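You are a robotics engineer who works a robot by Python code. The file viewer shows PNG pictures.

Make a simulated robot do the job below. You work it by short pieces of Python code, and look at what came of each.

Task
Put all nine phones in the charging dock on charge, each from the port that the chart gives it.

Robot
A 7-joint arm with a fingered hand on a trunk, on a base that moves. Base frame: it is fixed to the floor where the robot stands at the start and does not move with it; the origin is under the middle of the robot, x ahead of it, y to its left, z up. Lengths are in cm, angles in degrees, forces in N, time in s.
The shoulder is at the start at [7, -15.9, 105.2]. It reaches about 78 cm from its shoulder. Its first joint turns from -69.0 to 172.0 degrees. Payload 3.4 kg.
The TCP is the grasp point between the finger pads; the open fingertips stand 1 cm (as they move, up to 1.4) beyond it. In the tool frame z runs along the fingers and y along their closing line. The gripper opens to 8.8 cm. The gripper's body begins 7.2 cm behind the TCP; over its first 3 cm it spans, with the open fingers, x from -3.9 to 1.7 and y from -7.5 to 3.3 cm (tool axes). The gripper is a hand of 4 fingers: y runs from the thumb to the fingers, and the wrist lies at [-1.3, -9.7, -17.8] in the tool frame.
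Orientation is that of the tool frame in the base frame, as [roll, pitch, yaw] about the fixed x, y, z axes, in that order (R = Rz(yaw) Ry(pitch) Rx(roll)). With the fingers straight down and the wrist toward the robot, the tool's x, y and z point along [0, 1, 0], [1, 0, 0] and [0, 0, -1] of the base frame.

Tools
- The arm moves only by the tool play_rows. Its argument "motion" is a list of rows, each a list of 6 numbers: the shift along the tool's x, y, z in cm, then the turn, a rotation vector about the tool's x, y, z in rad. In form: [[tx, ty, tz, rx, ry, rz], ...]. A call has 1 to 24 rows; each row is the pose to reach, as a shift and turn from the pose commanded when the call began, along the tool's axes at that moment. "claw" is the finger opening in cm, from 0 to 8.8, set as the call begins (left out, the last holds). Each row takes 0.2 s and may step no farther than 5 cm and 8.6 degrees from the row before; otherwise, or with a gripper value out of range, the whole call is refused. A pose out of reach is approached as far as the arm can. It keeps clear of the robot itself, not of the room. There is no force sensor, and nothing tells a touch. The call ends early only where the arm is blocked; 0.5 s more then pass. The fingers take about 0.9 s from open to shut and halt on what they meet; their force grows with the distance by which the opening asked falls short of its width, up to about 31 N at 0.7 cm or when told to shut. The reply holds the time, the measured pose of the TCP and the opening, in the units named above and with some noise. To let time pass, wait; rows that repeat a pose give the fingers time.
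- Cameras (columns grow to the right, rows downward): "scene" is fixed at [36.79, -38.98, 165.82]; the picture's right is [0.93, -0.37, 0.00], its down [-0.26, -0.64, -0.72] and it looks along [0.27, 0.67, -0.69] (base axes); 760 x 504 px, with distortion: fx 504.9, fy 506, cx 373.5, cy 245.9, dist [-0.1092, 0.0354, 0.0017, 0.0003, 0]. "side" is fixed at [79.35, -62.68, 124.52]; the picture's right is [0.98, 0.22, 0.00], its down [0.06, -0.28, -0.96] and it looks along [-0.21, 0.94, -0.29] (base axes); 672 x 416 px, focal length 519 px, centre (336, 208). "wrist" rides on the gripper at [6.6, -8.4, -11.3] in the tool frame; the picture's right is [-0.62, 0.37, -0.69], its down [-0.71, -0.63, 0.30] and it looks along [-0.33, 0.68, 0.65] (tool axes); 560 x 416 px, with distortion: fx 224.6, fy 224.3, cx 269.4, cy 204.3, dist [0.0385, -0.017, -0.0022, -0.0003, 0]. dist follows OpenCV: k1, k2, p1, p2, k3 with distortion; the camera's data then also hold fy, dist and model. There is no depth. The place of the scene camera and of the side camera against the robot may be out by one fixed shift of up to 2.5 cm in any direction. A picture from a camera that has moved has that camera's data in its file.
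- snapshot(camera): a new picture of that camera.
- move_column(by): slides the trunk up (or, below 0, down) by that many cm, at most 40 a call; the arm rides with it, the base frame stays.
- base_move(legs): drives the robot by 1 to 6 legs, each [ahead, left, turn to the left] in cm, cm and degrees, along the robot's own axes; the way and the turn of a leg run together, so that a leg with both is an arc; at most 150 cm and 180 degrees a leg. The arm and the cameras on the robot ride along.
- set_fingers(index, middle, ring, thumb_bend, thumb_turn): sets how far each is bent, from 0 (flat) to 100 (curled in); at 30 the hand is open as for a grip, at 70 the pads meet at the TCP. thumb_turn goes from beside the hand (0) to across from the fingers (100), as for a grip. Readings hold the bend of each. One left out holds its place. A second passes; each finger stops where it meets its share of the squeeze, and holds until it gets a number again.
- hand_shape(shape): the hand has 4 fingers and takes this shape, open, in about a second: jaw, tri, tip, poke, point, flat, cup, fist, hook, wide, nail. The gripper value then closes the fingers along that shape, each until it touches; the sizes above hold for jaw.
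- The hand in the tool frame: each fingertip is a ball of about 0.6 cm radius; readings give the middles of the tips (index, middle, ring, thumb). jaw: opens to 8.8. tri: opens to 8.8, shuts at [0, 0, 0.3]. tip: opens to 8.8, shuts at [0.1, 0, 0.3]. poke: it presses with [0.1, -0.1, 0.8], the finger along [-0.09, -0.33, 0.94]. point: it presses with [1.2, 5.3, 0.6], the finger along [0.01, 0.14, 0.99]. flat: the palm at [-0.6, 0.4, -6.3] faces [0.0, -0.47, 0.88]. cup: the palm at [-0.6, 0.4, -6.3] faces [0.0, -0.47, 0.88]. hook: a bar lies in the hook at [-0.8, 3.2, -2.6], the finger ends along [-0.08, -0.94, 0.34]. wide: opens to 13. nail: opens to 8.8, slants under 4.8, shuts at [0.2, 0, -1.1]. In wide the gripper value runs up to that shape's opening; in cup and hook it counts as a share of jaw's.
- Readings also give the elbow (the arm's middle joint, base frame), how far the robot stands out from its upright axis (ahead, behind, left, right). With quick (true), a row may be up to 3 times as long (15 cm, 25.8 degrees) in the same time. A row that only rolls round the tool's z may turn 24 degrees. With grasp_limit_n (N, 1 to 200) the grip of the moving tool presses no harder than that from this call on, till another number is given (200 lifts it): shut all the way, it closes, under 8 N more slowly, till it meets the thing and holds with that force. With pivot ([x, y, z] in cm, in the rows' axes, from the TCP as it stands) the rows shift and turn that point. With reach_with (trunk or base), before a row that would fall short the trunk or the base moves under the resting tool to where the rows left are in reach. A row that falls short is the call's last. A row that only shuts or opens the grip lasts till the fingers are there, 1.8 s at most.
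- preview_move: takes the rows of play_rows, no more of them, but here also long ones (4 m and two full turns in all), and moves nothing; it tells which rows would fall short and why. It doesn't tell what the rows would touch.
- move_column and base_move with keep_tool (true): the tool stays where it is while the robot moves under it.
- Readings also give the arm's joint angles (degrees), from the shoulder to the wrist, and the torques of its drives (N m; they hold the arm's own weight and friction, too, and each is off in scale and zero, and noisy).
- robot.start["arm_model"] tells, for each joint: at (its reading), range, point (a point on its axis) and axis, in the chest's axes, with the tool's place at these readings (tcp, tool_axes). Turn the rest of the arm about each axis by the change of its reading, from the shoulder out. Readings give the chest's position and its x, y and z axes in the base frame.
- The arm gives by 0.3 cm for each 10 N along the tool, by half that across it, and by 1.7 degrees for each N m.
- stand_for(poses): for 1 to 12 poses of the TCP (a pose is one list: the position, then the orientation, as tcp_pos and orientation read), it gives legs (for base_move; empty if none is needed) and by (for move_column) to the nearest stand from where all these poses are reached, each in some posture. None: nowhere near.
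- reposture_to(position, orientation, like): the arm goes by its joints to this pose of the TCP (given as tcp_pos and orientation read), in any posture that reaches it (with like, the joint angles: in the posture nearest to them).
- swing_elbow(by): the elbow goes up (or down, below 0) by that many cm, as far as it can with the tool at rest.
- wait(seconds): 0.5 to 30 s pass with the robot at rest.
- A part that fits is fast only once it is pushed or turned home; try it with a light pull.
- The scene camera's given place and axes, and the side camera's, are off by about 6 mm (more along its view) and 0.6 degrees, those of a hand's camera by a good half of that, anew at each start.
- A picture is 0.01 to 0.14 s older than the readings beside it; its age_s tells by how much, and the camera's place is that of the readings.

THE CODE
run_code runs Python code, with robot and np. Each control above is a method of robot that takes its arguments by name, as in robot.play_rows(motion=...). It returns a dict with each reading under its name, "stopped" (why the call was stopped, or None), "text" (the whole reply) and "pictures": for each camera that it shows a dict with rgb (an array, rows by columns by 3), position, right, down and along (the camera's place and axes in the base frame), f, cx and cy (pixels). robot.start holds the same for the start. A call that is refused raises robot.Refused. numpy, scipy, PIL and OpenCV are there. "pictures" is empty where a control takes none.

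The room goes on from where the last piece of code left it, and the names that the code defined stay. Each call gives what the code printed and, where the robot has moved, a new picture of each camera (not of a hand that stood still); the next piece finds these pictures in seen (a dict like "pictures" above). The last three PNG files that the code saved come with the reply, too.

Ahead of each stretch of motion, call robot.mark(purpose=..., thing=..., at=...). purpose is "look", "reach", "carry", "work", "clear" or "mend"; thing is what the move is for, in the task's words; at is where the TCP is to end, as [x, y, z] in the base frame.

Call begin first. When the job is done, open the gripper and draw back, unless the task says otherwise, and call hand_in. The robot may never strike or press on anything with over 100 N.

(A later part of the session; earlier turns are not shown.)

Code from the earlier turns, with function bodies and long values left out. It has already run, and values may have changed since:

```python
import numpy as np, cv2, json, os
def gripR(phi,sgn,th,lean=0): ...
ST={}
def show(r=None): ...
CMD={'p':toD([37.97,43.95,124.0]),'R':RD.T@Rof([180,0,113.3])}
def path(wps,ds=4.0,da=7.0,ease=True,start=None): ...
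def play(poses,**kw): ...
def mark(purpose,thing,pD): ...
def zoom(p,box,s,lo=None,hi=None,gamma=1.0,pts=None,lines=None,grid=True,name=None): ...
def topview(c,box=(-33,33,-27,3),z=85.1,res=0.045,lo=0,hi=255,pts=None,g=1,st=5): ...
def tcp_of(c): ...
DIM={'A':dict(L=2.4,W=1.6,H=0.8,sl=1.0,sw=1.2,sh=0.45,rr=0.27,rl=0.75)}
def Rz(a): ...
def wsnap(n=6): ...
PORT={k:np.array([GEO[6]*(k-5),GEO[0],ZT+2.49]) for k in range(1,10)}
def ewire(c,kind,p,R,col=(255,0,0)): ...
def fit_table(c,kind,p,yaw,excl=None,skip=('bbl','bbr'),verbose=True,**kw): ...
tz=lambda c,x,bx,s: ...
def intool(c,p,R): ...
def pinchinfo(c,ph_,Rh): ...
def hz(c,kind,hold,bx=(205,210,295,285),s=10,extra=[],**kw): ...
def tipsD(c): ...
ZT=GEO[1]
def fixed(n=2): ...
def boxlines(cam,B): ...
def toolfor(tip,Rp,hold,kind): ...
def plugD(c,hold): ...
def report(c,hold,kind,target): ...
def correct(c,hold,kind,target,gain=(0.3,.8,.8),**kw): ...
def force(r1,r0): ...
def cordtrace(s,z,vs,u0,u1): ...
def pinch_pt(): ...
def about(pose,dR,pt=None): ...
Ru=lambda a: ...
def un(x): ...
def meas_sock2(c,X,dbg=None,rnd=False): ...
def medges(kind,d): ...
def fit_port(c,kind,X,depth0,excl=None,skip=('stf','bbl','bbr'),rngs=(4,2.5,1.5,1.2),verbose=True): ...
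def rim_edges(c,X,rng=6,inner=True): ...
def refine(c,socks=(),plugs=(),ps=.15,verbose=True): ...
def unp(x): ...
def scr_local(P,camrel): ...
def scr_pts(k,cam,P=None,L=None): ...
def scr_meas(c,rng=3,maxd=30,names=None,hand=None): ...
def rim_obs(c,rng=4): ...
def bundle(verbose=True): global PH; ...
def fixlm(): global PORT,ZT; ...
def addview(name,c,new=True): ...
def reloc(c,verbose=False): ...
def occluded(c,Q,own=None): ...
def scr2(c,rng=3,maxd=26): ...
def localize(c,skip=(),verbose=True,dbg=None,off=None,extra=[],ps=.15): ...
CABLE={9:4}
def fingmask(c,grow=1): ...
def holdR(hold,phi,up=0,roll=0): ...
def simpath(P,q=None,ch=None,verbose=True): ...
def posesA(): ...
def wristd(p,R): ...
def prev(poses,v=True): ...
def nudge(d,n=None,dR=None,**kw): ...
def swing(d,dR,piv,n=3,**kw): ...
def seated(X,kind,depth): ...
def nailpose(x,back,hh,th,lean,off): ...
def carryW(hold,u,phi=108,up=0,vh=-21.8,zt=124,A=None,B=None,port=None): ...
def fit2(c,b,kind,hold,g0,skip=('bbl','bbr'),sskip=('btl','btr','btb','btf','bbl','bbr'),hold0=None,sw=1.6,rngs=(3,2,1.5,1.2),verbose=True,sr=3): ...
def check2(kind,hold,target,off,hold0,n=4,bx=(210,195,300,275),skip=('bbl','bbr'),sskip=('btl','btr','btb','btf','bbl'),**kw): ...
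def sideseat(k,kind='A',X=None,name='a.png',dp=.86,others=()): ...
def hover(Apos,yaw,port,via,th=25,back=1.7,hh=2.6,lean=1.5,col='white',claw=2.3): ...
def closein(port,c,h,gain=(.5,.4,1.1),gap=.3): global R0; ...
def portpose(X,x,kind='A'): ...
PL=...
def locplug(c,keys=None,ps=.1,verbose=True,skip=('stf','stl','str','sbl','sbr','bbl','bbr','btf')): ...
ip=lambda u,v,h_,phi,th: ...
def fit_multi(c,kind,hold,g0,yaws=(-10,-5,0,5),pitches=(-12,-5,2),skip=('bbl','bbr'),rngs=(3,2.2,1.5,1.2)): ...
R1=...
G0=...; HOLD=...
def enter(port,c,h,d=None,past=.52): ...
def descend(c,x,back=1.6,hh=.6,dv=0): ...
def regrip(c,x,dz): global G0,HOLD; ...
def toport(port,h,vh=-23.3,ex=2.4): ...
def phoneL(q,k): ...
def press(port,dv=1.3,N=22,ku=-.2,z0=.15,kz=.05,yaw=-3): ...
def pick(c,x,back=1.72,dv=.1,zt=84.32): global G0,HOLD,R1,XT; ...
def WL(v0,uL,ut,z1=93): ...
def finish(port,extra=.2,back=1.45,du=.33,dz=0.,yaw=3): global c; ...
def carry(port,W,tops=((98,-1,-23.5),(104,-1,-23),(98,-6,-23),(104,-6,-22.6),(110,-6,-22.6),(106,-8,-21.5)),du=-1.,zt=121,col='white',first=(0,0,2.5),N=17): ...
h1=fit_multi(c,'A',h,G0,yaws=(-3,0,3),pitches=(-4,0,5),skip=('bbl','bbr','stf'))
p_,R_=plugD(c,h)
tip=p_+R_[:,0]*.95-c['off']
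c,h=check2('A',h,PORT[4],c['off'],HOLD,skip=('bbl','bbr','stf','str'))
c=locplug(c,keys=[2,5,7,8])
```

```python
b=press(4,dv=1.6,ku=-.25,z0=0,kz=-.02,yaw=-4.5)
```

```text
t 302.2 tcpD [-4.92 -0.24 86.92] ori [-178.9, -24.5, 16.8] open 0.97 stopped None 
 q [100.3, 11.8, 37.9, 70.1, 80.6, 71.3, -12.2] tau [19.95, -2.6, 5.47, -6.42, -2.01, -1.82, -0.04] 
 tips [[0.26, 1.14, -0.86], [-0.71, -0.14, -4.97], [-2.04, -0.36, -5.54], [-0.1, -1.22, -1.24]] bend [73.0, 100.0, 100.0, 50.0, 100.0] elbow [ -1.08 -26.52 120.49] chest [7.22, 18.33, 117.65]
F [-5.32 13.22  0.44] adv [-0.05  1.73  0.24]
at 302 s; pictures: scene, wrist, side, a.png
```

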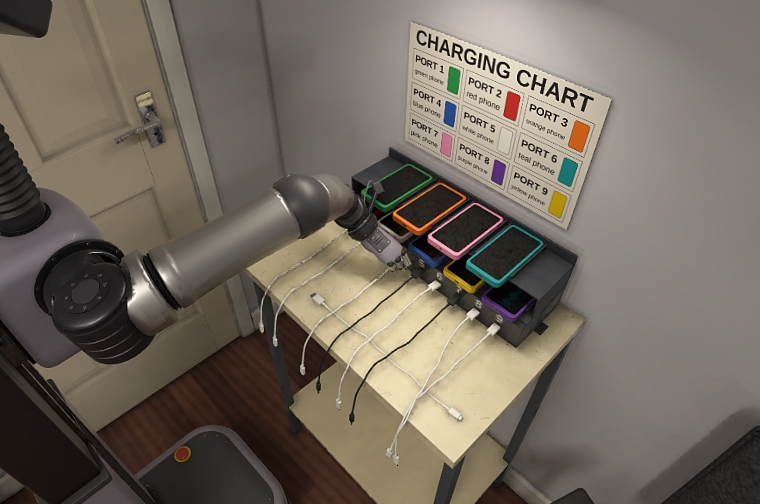

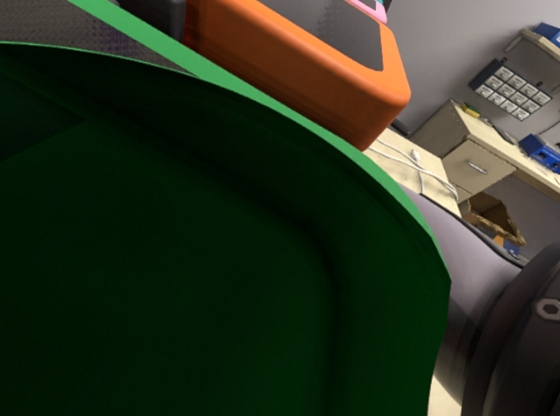

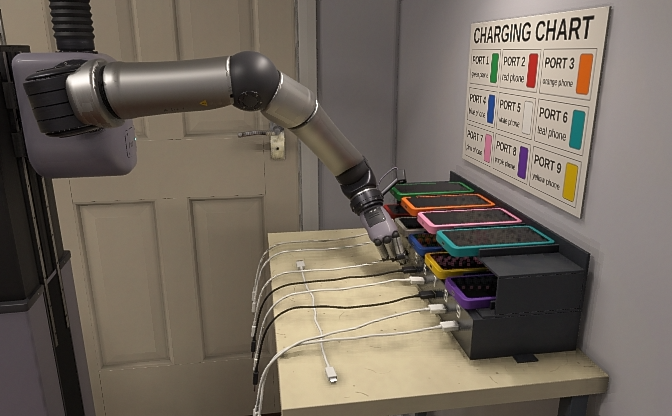

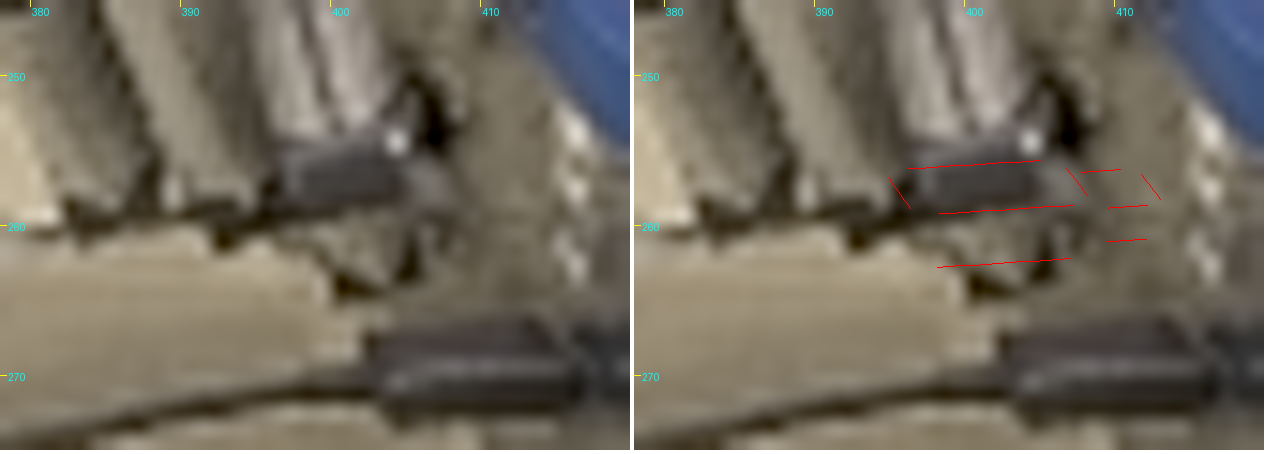

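```python
finish(4,extra=.3,back=1.35,du=.28,dz=-.05,yaw=4.5);CABLE[4]=5
```

```text
F [-5.6  19.6  -0.89] adv [-0.07  0.21  0.02]
pull F [-1.55 -2.86 -2.23] adv [ 0.01 -0.17 -0.08] [[0.25, 1.08, -0.94], [-0.71, -0.14, -4.97], [-2.04, -0.36, -5.54], [0.21, -1.19, -1.12]]
t 306.9 tcpD [-5.02 -3.69 88.67] ori [-178.9, -24.6, 21.4] open 2.06 stopped None 
 q [108.5, 16.9, 36.0, 88.2, 76.2, 70.8, -5.8] tau [15.1, 0.14, 3.01, -2.46, -0.24, 0.43, -0.14] 
 tips [[0.22, 1.58, -0.98], [-0.66, -0.33, -3.95], [-2.06, -0.6, -4.65], [0.17, -1.72, -1.2]] bend [71.0, 93.0, 95.0, 50.0, 100.0] elbow [  1.31 -27.65 124.33] chest [7.56, 18.63, 117.75]
loc +- [0.02 0.02 0.01] pts 1/3 edges 33/33 | tcp [-5.06 -3.94 88.51] off [-0.08 -0.15  0.03] [0.08 0.15 0.15]
depth,du,dz,roll,pitch,yaw [ 0.89 -0.01  0.   -0.86 -3.53  0.27] +- [0.02 0.03 0.03 1.2  3.68 2.03] rms 0.17 10
depth,du,dz,roll,pitch,yaw [ 0.82 -0.02 -0.    0.01 -0.17 -1.47] +- [0.03 0.04 0.03 0.97 2.91 2.64] rms 0.16 10
at 307 s; pictures: scene, wrist, side, b.png, a.png
```

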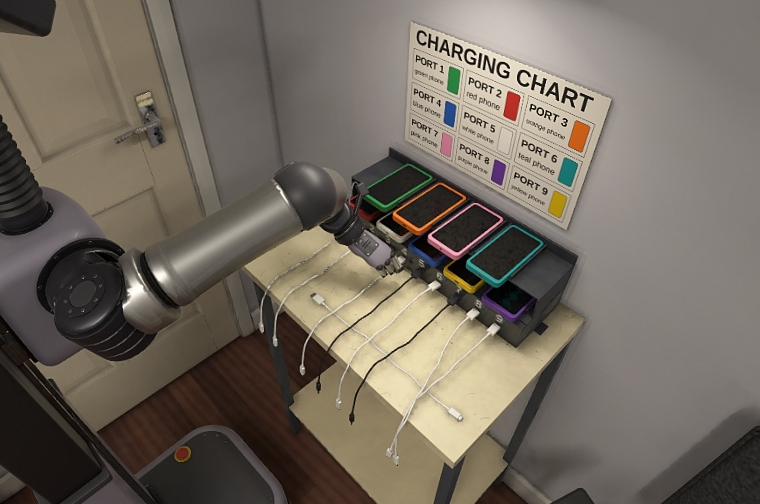

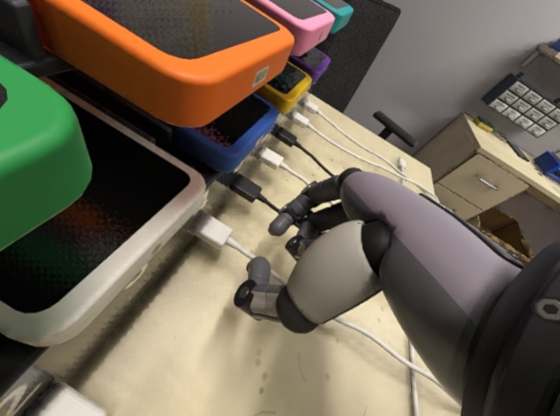

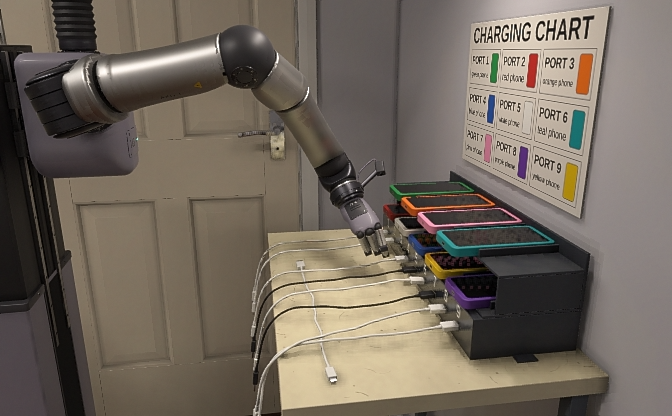

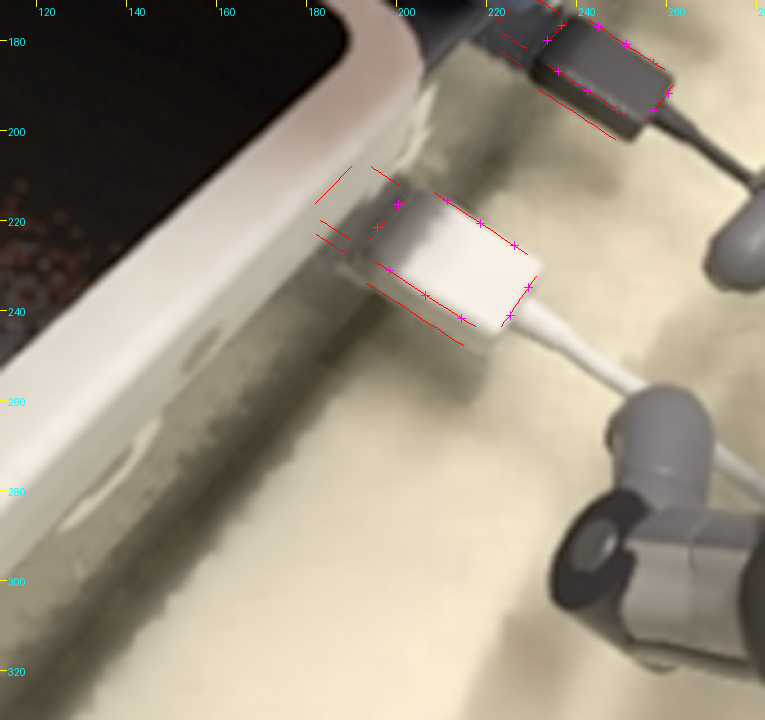

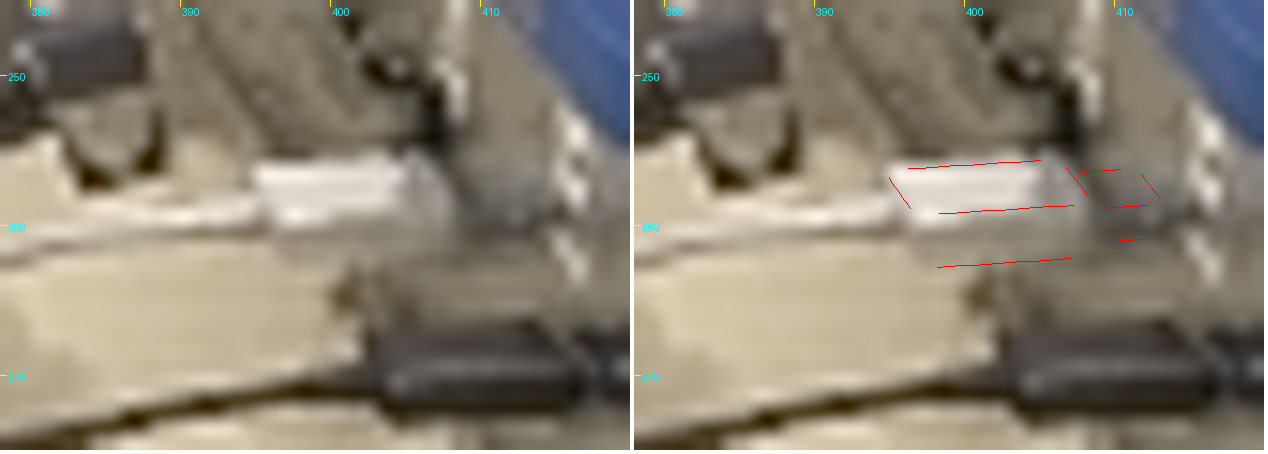

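```python
a,b=fixed(6);topview(a,box=(-28,31,-27,2),z=85.15,res=.045,g=1).save('a.png')
```

```text
at 307 s; pictures: a.png
```

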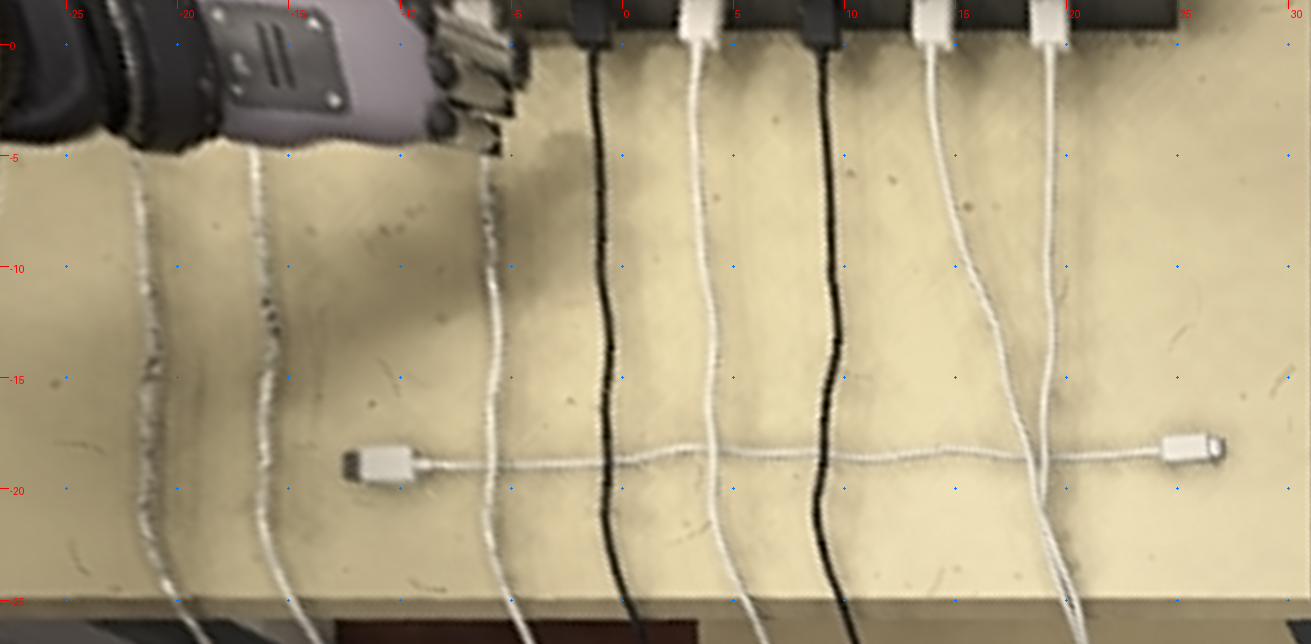

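```python
c,x=hover((-11.7,-19.0),180,3,[((-6,-8,92),gripR(112,1,24)),((-8,-16,92),gripR(160,1,24))],th=24,back=1.6,hh=3.2)
```

```text
every row is in reach
t 310.3 tcpD [ -9.97 -18.85  87.33] ori [178.3, -24.0, 112.1] open 2.26 stopped None 
 q [121.3, 49.2, 17.8, 129.5, -2.3, 32.7, -31.4] tau [9.17, -2.1, 3.69, -0.56, -0.33, 0.27, -0.12] 
 tips [[0.16, 1.7, -1.02], [-0.66, -0.33, -3.95], [-2.06, -0.6, -4.65], [0.12, -1.81, -1.16]] bend [71.0, 93.0, 95.0, 50.0, 100.0] elbow [ 15.62 -35.84 125.11] chest [7.48, 18.6, 117.71]
loc +- [0.03 0.02 0.03] pts 17/18 edges 0/0 | tcp [-10.13 -18.82  87.16] off [ 0.11 -0.08  0.15] [-0.04  0.06  0.06]
plug on table [-11.42 -19.06 181.48] +- [0.02 0.01 0.74] rms 0.48 13
[[ -9.86 -17.15   3.3 ]
 [ -9.77 -20.66   3.32]]
at 310 s; pictures: scene, wrist, side, a.png
```

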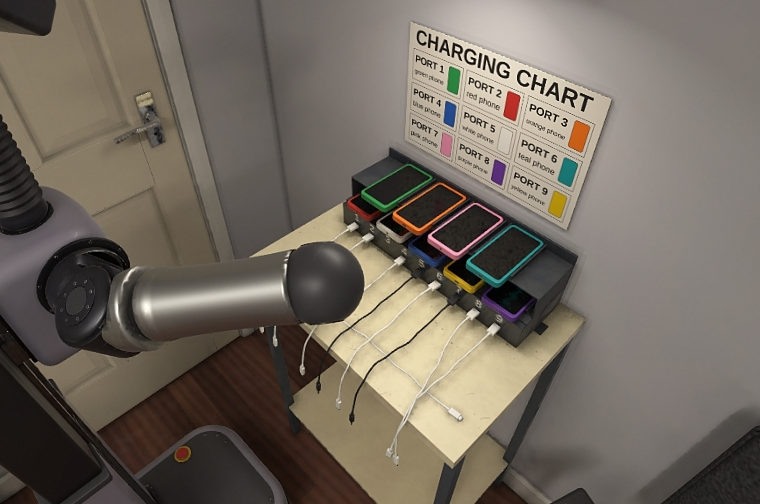

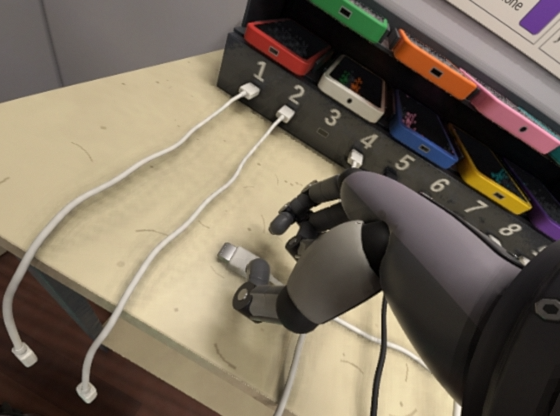

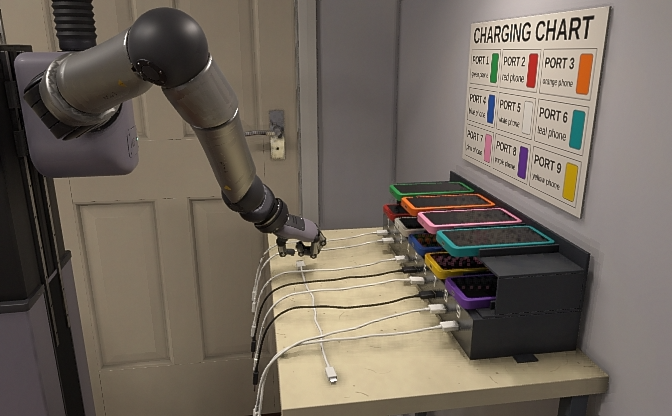

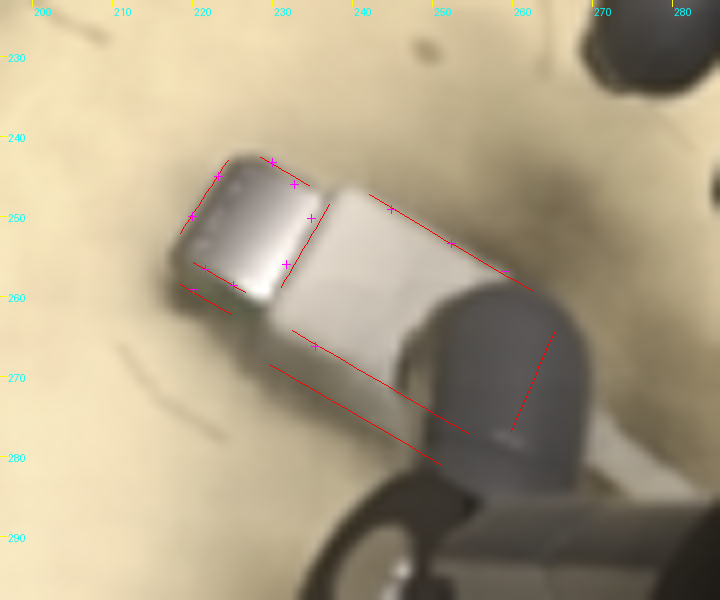

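```python
c,x=pick(c,x,back=1.6,zt=84.33)
```

```text
move [-0.01 -0.01 -2.83] yaw 0.7636713819942997
loc +- [0.03 0.02 0.03] pts 16/17 edges 0/0 | tcp [-10.31 -18.81  84.42] off [-0.06 -0.05  0.24] [-0.01  0.18  0.21]
F [ 1.26 -2.15 -1.96] tips [[-10.12 -17.11   0.64]
 [ -9.99 -20.58   0.65]]
t 312.6 tcpD [-10.39 -18.72  84.65] ori [178.3, -24.1, 113.2] open 1.42 stopped None 
 q [113.3, 49.1, 21.3, 125.5, -7.3, 33.0, -29.8] tau [7.93, -2.45, 2.47, -0.84, -0.15, 0.22, -0.23] 
 tips [[0.35, 1.05, -0.99], [-0.66, -0.33, -3.95], [-2.06, -0.6, -4.65], [0.14, -1.5, -1.24]] bend [73.0, 93.0, 95.0, 50.0, 100.0] elbow [ 15.6  -35.09 122.83] chest [7.42, 18.47, 117.65]
F [-0.14  0.65 -4.37]
loc +- [0.03 0.02 0.03] pts 16/17 edges 0/0 | tcp [-10.32 -18.83  84.44] off [-0.07 -0.08  0.26] [-0.06  0.19  0.23]
plug on table [-11.45 -19.12 182.06] +- [0.01 0.01 0.57] rms 0.30 16
[[-10.25 -17.81   0.62]
 [ -9.91 -20.36   0.69]]
[[-1.25 -1.27  0.24]
 [-1.49  1.29  0.32]]
at 313 s; pictures: scene, wrist, side, a.png
```

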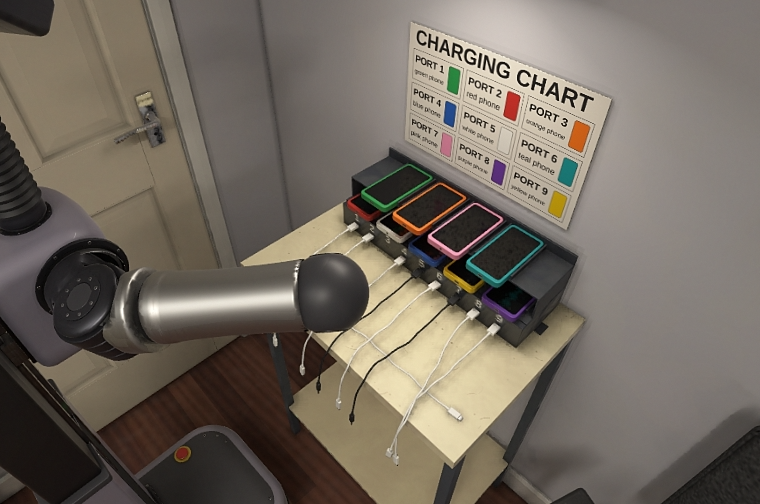

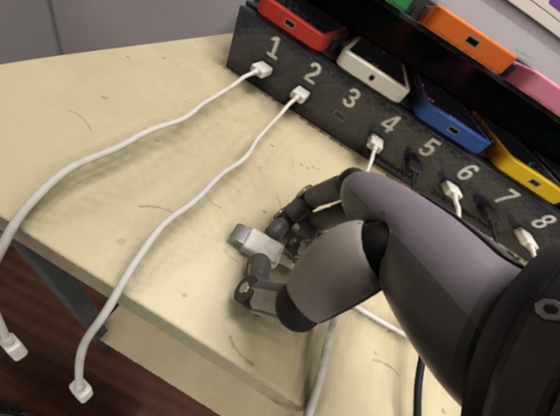

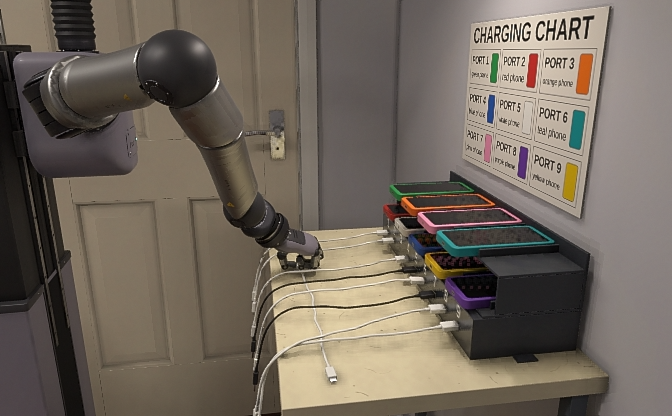

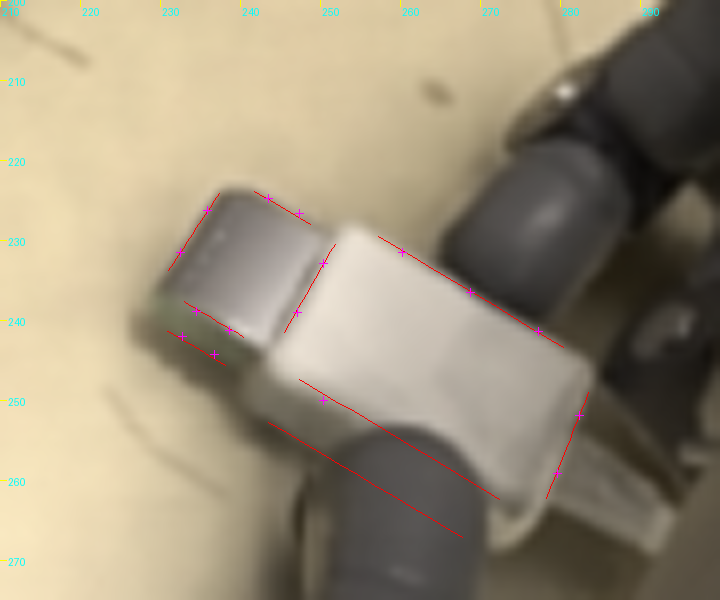

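```python
p0=CMD['p'].copy();play([(p0+[0,0,.1],CMD['R']),(p0+[.42,0,.1],CMD['R']),(p0+[.42,0,.03],CMD['R'])],claw=2.0)
play([(CMD['p'],CMD['R'])],claw=0,grasp_limit_n=7);show();print('F',force(ST,R1))
c=localize(wsnap(4),off=c['off']);x=fit_table(c,'A',x,x[2],fingmask(c),rngs=(5,3.5,2.5,1.5,1.2));print(tipsD(c))
HOLD=intool(c,np.r_[x[:2],ZT+DIM['A']['H']/2],Rz(x[2]));G0=pinchinfo(c,*HOLD);print(G0)
tz(c,x,(210,200,300,275),8).save('a.png')
```

```text
t 315.5 tcpD [ -9.9  -18.84  84.56] ori [178.5, -24.1, 113.1] open 1.12 stopped None 
 q [113.9, 50.0, 20.6, 125.7, -7.8, 32.5, -30.0] tau [8.66, -1.74, 2.68, -0.58, -0.15, 0.2, -0.22] 
 tips [[0.27, 1.01, -0.96], [-0.66, -0.35, -4.6], [-2.1, -0.61, -5.13], [0.24, -1.46, -1.2]] bend [74.0, 98.0, 99.0, 50.0, 100.0] elbow [ 15.95 -35.58 122.86] chest [7.48, 18.49, 117.8]
F [ 2.04 -1.67 -0.11]
loc +- [0.03 0.01 0.03] pts 16/17 edges 0/0 | tcp [ -9.92 -18.91  84.41] off [-0.1  -0.16  0.19] [-0.07  0.16  0.13]
plug on table [-11.47 -19.25 180.74] +- [0.01 0.01 0.53] rms 0.33 16
[[ -9.79 -17.92   0.52]
 [ -9.63 -20.4    0.66]]
[[-1.69 -1.3   0.15]
 [-1.83  1.17  0.29]]
at 315 s; pictures: scene, wrist, side, a.png
```

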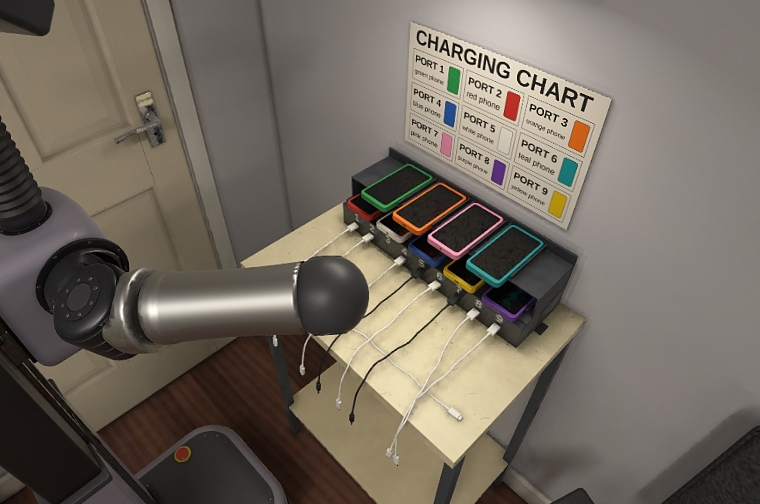

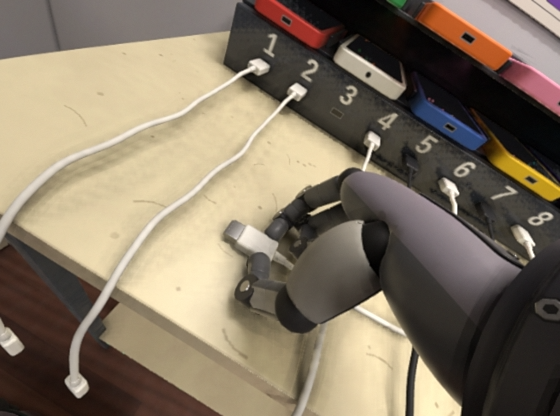

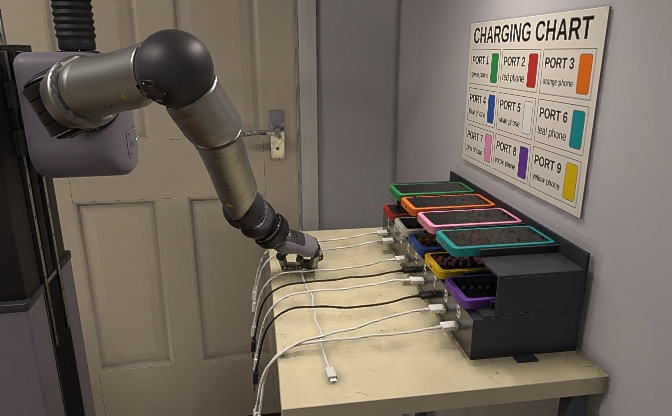

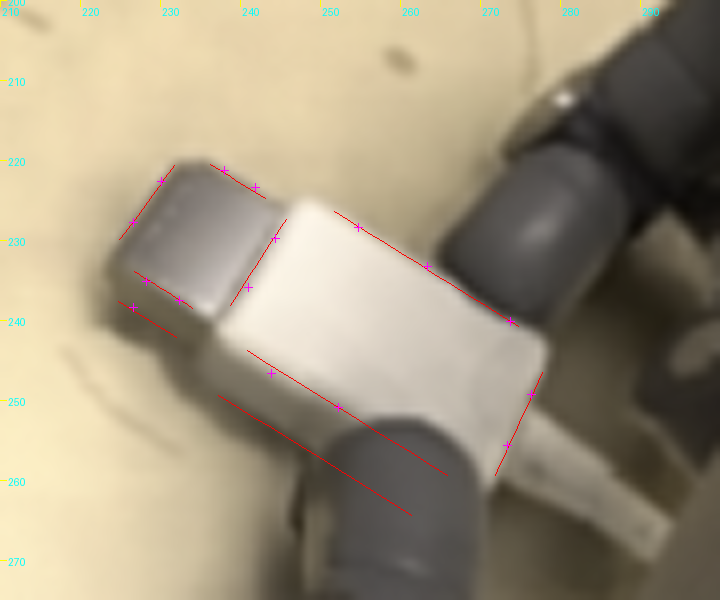

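```python
p0=CMD['p'].copy()
W1_=[(p0+[-1.4,0,2.6],CMD['R']),((-17,-18.6,88.2),holdR(HOLD,180,0)),((-27,-18.3,90),holdR(HOLD,180,2)),((-36,-18,95),holdR(HOLD,180,5)),((-39.5,-17.5,101.5),holdR(HOLD,178,8))]
P=path(W1_,ds=3.2,da=6.5)
W2_=[((-33,-16,113),holdR(HOLD,158,12)),((-21,-16,120),holdR(HOLD,128,8)),((-11,-23.5,121),holdR(HOLD,98,-1))]
P2=path(W2_,ds=3.4,da=6.5,start=P[-1]);r=prev(P+P2)
if r['text'].startswith('every'):
    mark('carry','USB-A plug of a white cable, to port 3',toolfor(PORT[3]+[0,-1.7,0],Rz(90),HOLD,'A')[0])
    play([(p0+[0,0,.05],CMD['R']),(p0+[-.1,0,.4],CMD['R'])]+P,claw=0,grasp_limit_n=17);show()
```

```text
every row is in reach
t 319.3 tcpD [-39.66 -17.44 101.64] ori [178.2, -32.2, 110.4] open 0.97 stopped None 
 q [124.6, 4.6, 57.0, 112.8, 51.4, 44.6, -30.8] tau [11.14, 2.6, 3.79, -3.28, -0.44, 0.01, -0.19] 
 tips [[0.32, 0.98, -0.99], [-0.7, -0.25, -5.06], [-2.17, -0.31, -5.48], [0.32, -1.5, -1.12]] bend [74.0, 100.0, 100.0, 50.0, 100.0] elbow [ -5.29 -30.12 132.4 ] chest [7.47, 18.65, 117.58]
at 319 s; pictures: scene, wrist, side
```

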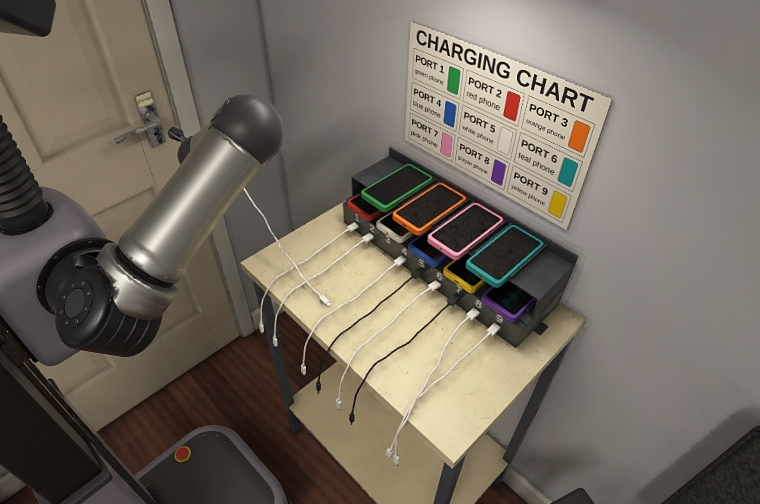

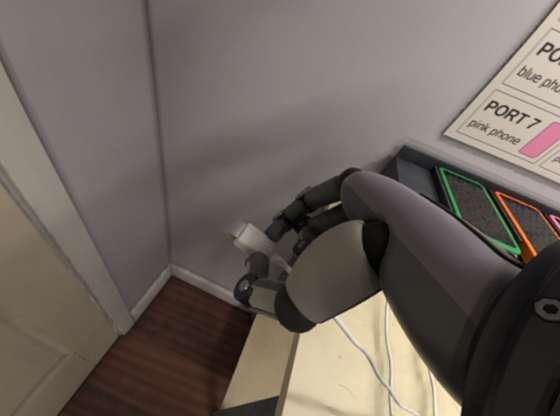

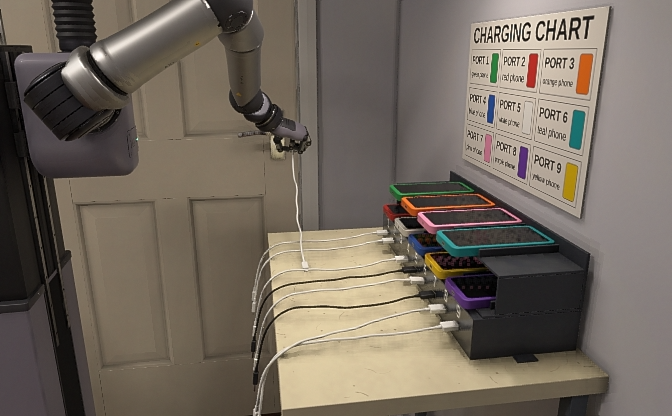

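```python
W2_=[((-32,-16.5,111.5),holdR(HOLD,158,12)),((-20,-16.5,119.5),holdR(HOLD,128,8)),((-11.5,-23.5,121),holdR(HOLD,98,-1))]
P2=path(W2_,ds=3.2,da=6.5);r=prev(P2)
if r['text'].startswith('every'):
    play(P2);show();c=wsnap(1);c['tcp']=tcp_of(c);h=fit_multi(c,'A',HOLD,G0);hz(c,'A',h,(210,200,300,275),7).save('a.png')
```

```text
every row is in reach
t 322.9 tcpD [-11.36 -23.55 121.09] ori [178.8, -23.4, 30.2] open 0.89 stopped None 
 q [161.1, 28.8, 60.4, 122.3, 112.9, 102.0, -19.6] tau [7.33, -1.03, 2.43, -4.67, -0.35, 0.37, -0.17] 
 tips [[0.32, 0.98, -0.99], [-0.7, -0.25, -5.06], [-2.17, -0.31, -5.48], [0.27, -1.43, -1.13]] bend [74.0, 100.0, 100.0, 50.0, 100.0] elbow [  6.62 -44.28 141.49] chest [7.38, 18.66, 117.63]
multi score 12.5 of 16 turn from hold [-1.59  2.26 -6.35] tip [2.63 0.04 0.34]
at 323 s; pictures: scene, wrist, side, a.png
```

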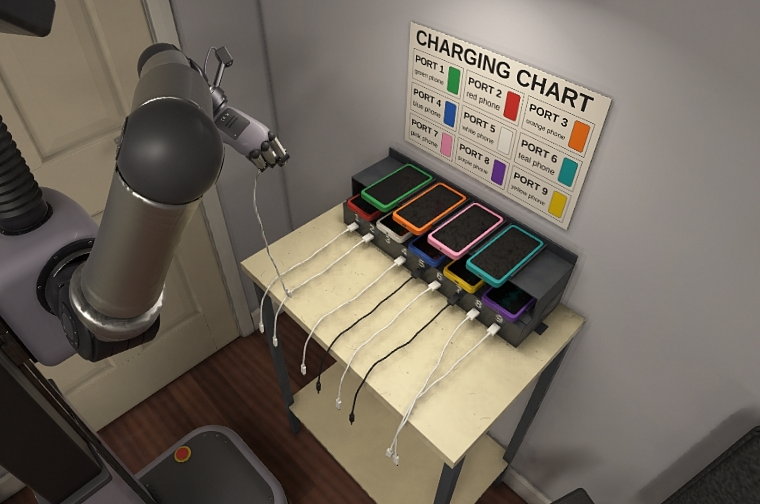

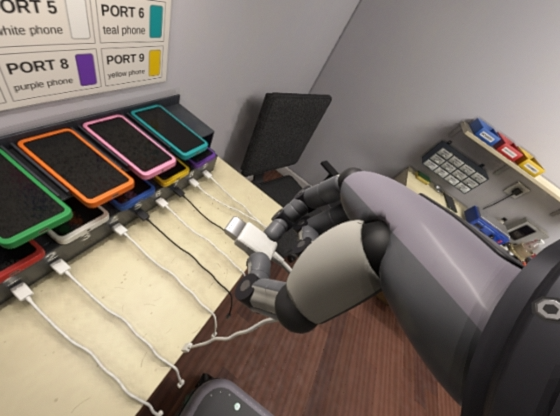

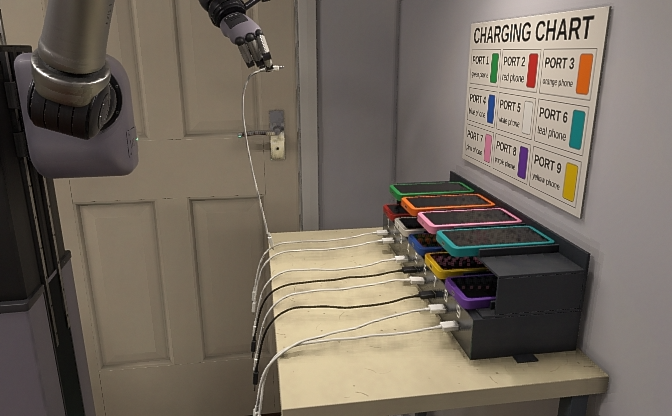

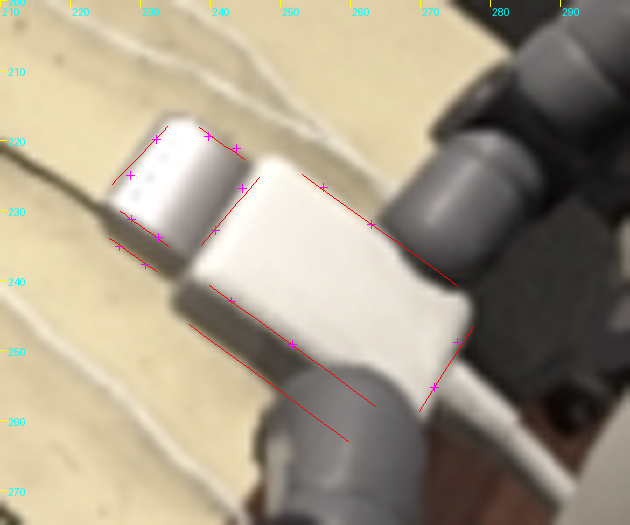

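```python
import inspect
c_,h_=toport(3,h)
```

```text
every row is in reach
t 330.2 tcpD [-9.68 -4.   86.95] ori [178.5, -26.3, 25.0] open 0.93 stopped None 
 q [107.2, 5.5, 32.1, 85.2, 79.5, 69.0, -0.7] tau [15.04, 0.21, 2.4, -3.02, -0.39, 0.35, -0.15] 
 tips [[0.32, 0.98, -0.99], [-0.7, -0.25, -5.06], [-2.17, -0.31, -5.48], [0.33, -1.49, -1.1]] bend [74.0, 100.0, 100.0, 50.0, 100.0] elbow [ -4.   -27.09 123.41] chest [7.45, 18.64, 117.56]
loc +- [0.01 0.02 0.01] pts 3/4 edges 34/34 | tcp [-9.61 -4.16 86.82] off [ 0.12 -0.35  0.12] [ 0.1  -0.04  0.18]
multi score 14.3 of 17 turn from hold [-2.   -6.79 -0.02] tip [ 2.81 -0.31 -0.02]
loc +- [0.01 0.02 0.01] pts 3/4 edges 34/34 | tcp [-9.6  -4.16 86.82] off [ 0.13 -0.35  0.12] [ 0.11 -0.04  0.19]
in hand d [ 0.03  0.    0.02  0.45 -0.05  0.09] +- [0.01 0.02 0.03 1.36 1.6  1.  ] rms 0.32 17 tip [ 2.81 -0.31 -0.02]
tip-target [-0.07 -2.37  0.61] roll,pitch(down+),yaw [-1.43 -9.21  2.9 ]
joint d [ 0.04 -0.    0.05 -1.27 -7.15 -0.2 ] side res [('stl', -0.21), ('bbr', -0.58), ('bbr', 0.2), ('str', 0.06), ('sbr', 0.82), ('stf', 0.66)]
tip-target [-0.06 -2.36  0.59] roll,pitch(down+),yaw [-1.11 -9.52  2.58]
same hold: tip-target [-0.07 -2.36  0.61] roll,pitch(down+),yaw [-1.86 -9.16  2.81]
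at 330 s; pictures: scene, wrist, side, a.png
```

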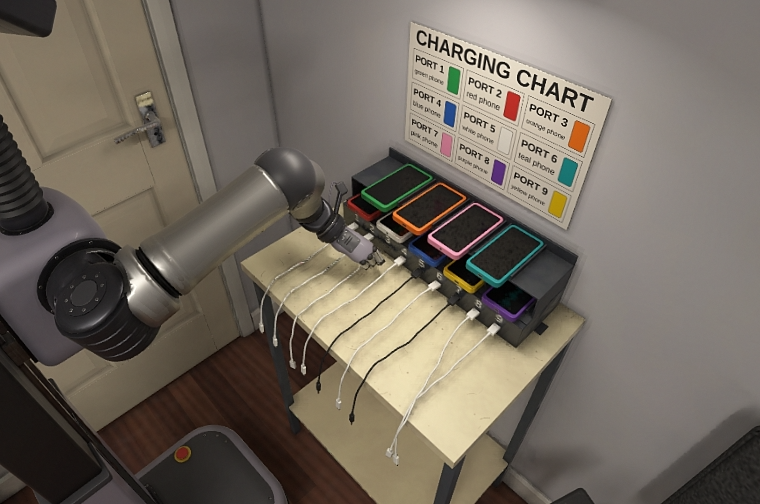

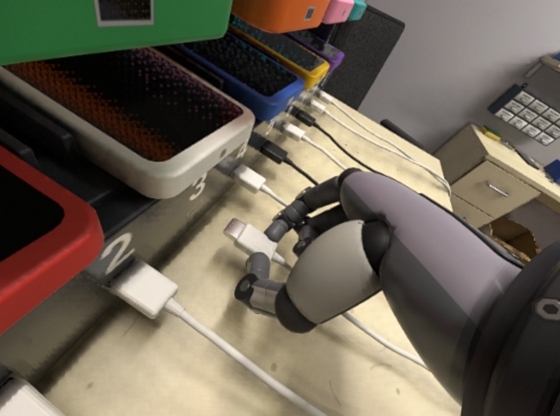

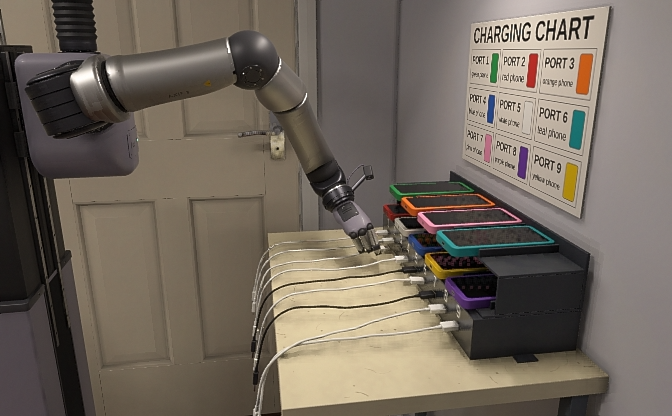

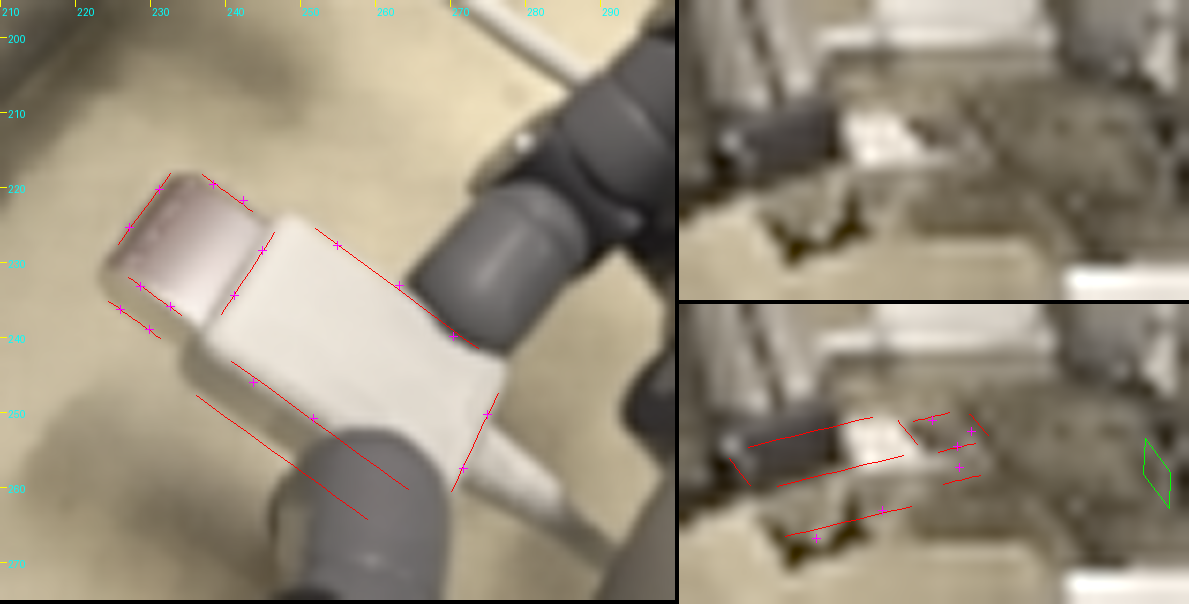

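```python
for gp in (.3,.5,.7,1):
    g=correct(c_,h_,'A',PORT[3]+[0,.85,0],gain=(.3,gp,1.1))
    print(gp,g[0],g[0]+g[1]@np.array([6.6,-8.4,-11.3]))
print(CMD['p']+CMD['R']@np.array([6.6,-8.4,-11.3]))
```

```text
0.3 [-9.8  -0.68 86.23] [-18.4    0.87  99.09]
0.5 [-9.8  -0.72 86.32] [-18.4    1.26  99.12]
0.7 [-9.8  -0.75 86.4 ] [-18.4    1.65  99.14]
1 [-9.8  -0.79 86.54] [-18.4    2.24  99.14]
[-18.45  -3.33  99.57]
at 330 s; pictures: none, as the robot has not moved
```

```python
c,h=closein(3,c_,h_,gain=(.3,.55,1.1),gap=.35)
```

```text
[-0.07  1.89 -0.36]
t 331.5 tcpD [-9.86 -2.22 86.6 ] ori [179.5, -21.3, 22.0] open 0.93 stopped None 
 q [103.1, 4.6, 34.7, 73.5, 86.5, 70.9, -12.3] tau [14.96, 0.64, 2.7, -3.48, -0.29, 0.21, -0.19] 
 tips [[0.32, 0.98, -0.99], [-0.7, -0.25, -5.06], [-2.17, -0.31, -5.48], [0.33, -1.49, -1.1]] bend [74.0, 100.0, 100.0, 50.0, 100.0] elbow [ -4.8  -26.46 121.63] chest [7.47, 18.64, 117.56]
loc +- [0.02 0.02 0.03] pts 2/2 edges 10/10 | tcp [-9.82 -2.33 86.37] off [-0.01 -0.4   0.03] [0.05 0.36 0.42]
in hand d [ 0.03 -0.01  0.01  0.01 -0.73  1.13] +- [0.01 0.02 0.03 1.27 1.62 1.17] rms 0.36 16 tip [ 2.83 -0.36 -0.08]
tip-target [-0.21 -0.4  -0.  ] roll,pitch(down+),yaw [-0.47 -4.94  1.08]
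joint d [ 0.04  0.01  0.05 -1.48 -7.24  0.12] side res [('stl', -0.24), ('bbr', -0.39), ('bbr', 0.49), ('str', -0.12), ('sbr', 0.87), ('stf', 0.61)]
tip-target [-0.16 -0.41 -0.08] roll,pitch(down+),yaw [-0.6  -4.32  0.28]
same hold: tip-target [-0.15 -0.41 -0.08] roll,pitch(down+),yaw [-0.39 -4.22 -0.05]
at 332 s; pictures: scene, wrist, side, a.png
```

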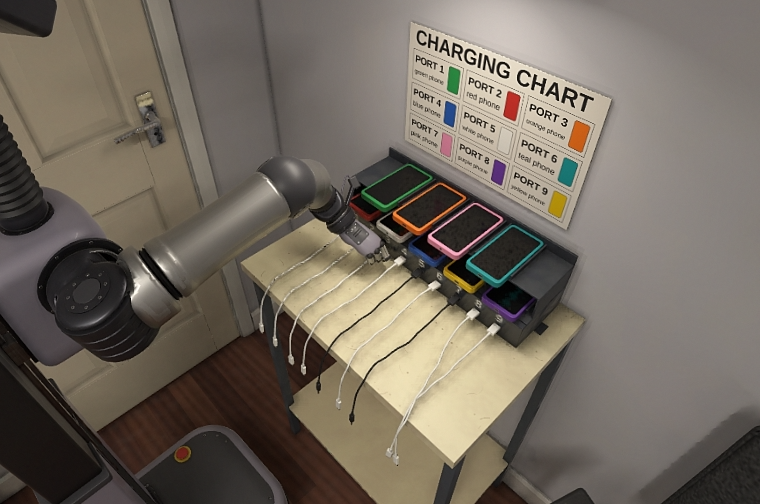

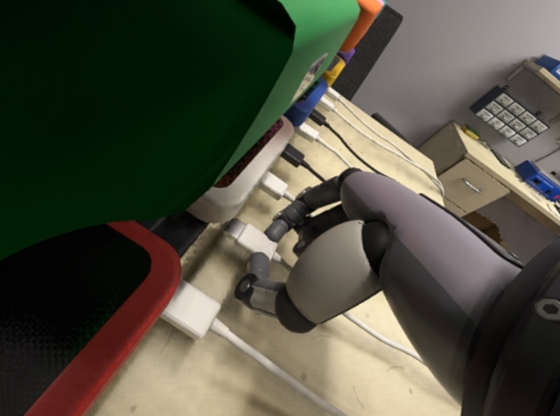

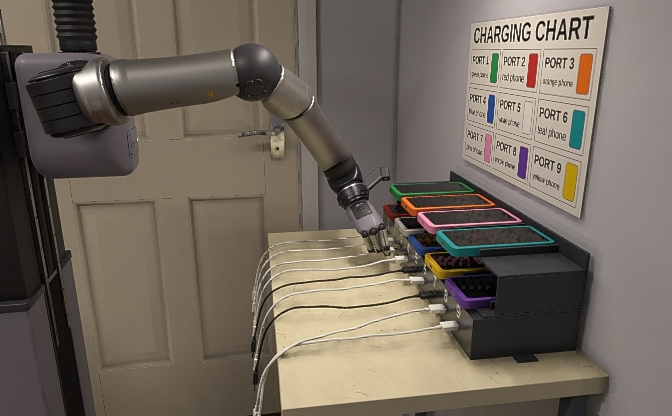

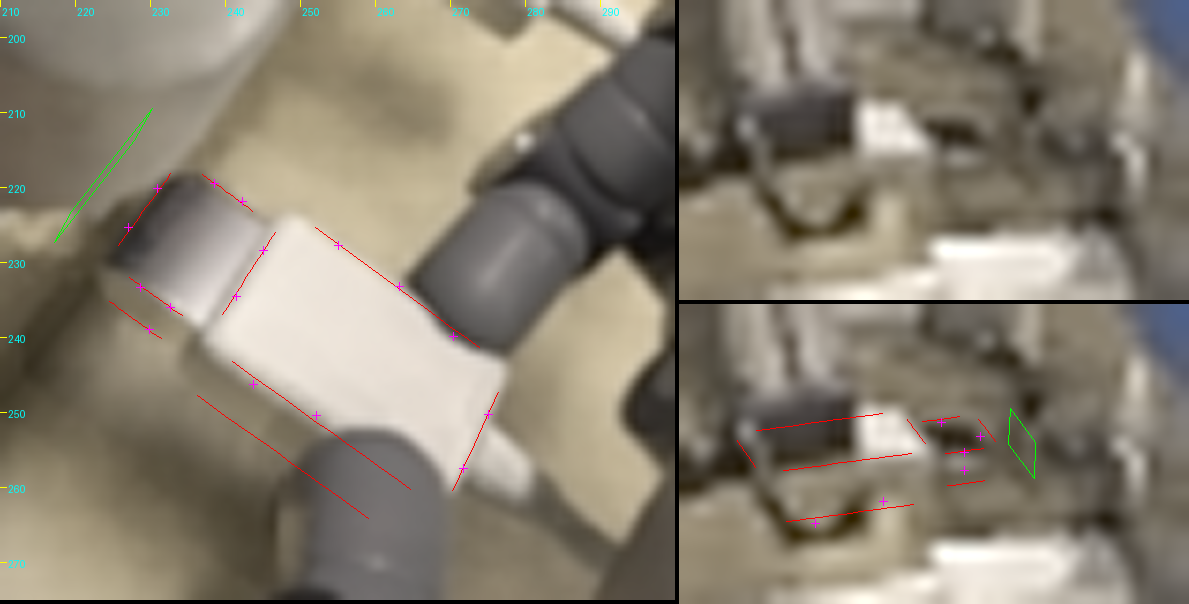

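```python
b=c['side']
c2=locplug(c,keys=[2,4,5])
h2=fit2(c2,b,'A',h,G0,hold0=HOLD,sskip=('btl','btr','btb','btf','bbl','bbr','stf'),skip=('bbl','bbr','stf'))
report(c2,h2,'A',PORT[3]);report(c2,h_,'A',PORT[3]);
L=[]
for k in (2,4,5): L+=ewire(c2,*PL[k])
L+=ewire(c2,'A',*plugD(c2,h2))
zoom(c2,(150,90,350,350),4,gamma=.7,lines=L,pts=c2['PM'],name='b.png')
```

```text
with plugs 24 shift [ 0.    0.   -0.01] +- [0.01 0.01 0.02] off [ 0.   -0.4   0.03]
joint d [ 0.04  0.    0.05 -1.5  -7.55  0.16] side res [('stl', -0.3), ('str', -0.17), ('sbr', 0.8)]
tip-target [-0.15 -0.41 -0.06] roll,pitch(down+),yaw [-0.68 -4.63  0.3 ]
tip-target [-0.13 -0.4  -0.09] roll,pitch(down+),yaw [-0.44 -4.23 -0.08]
at 332 s; pictures: b.png
```

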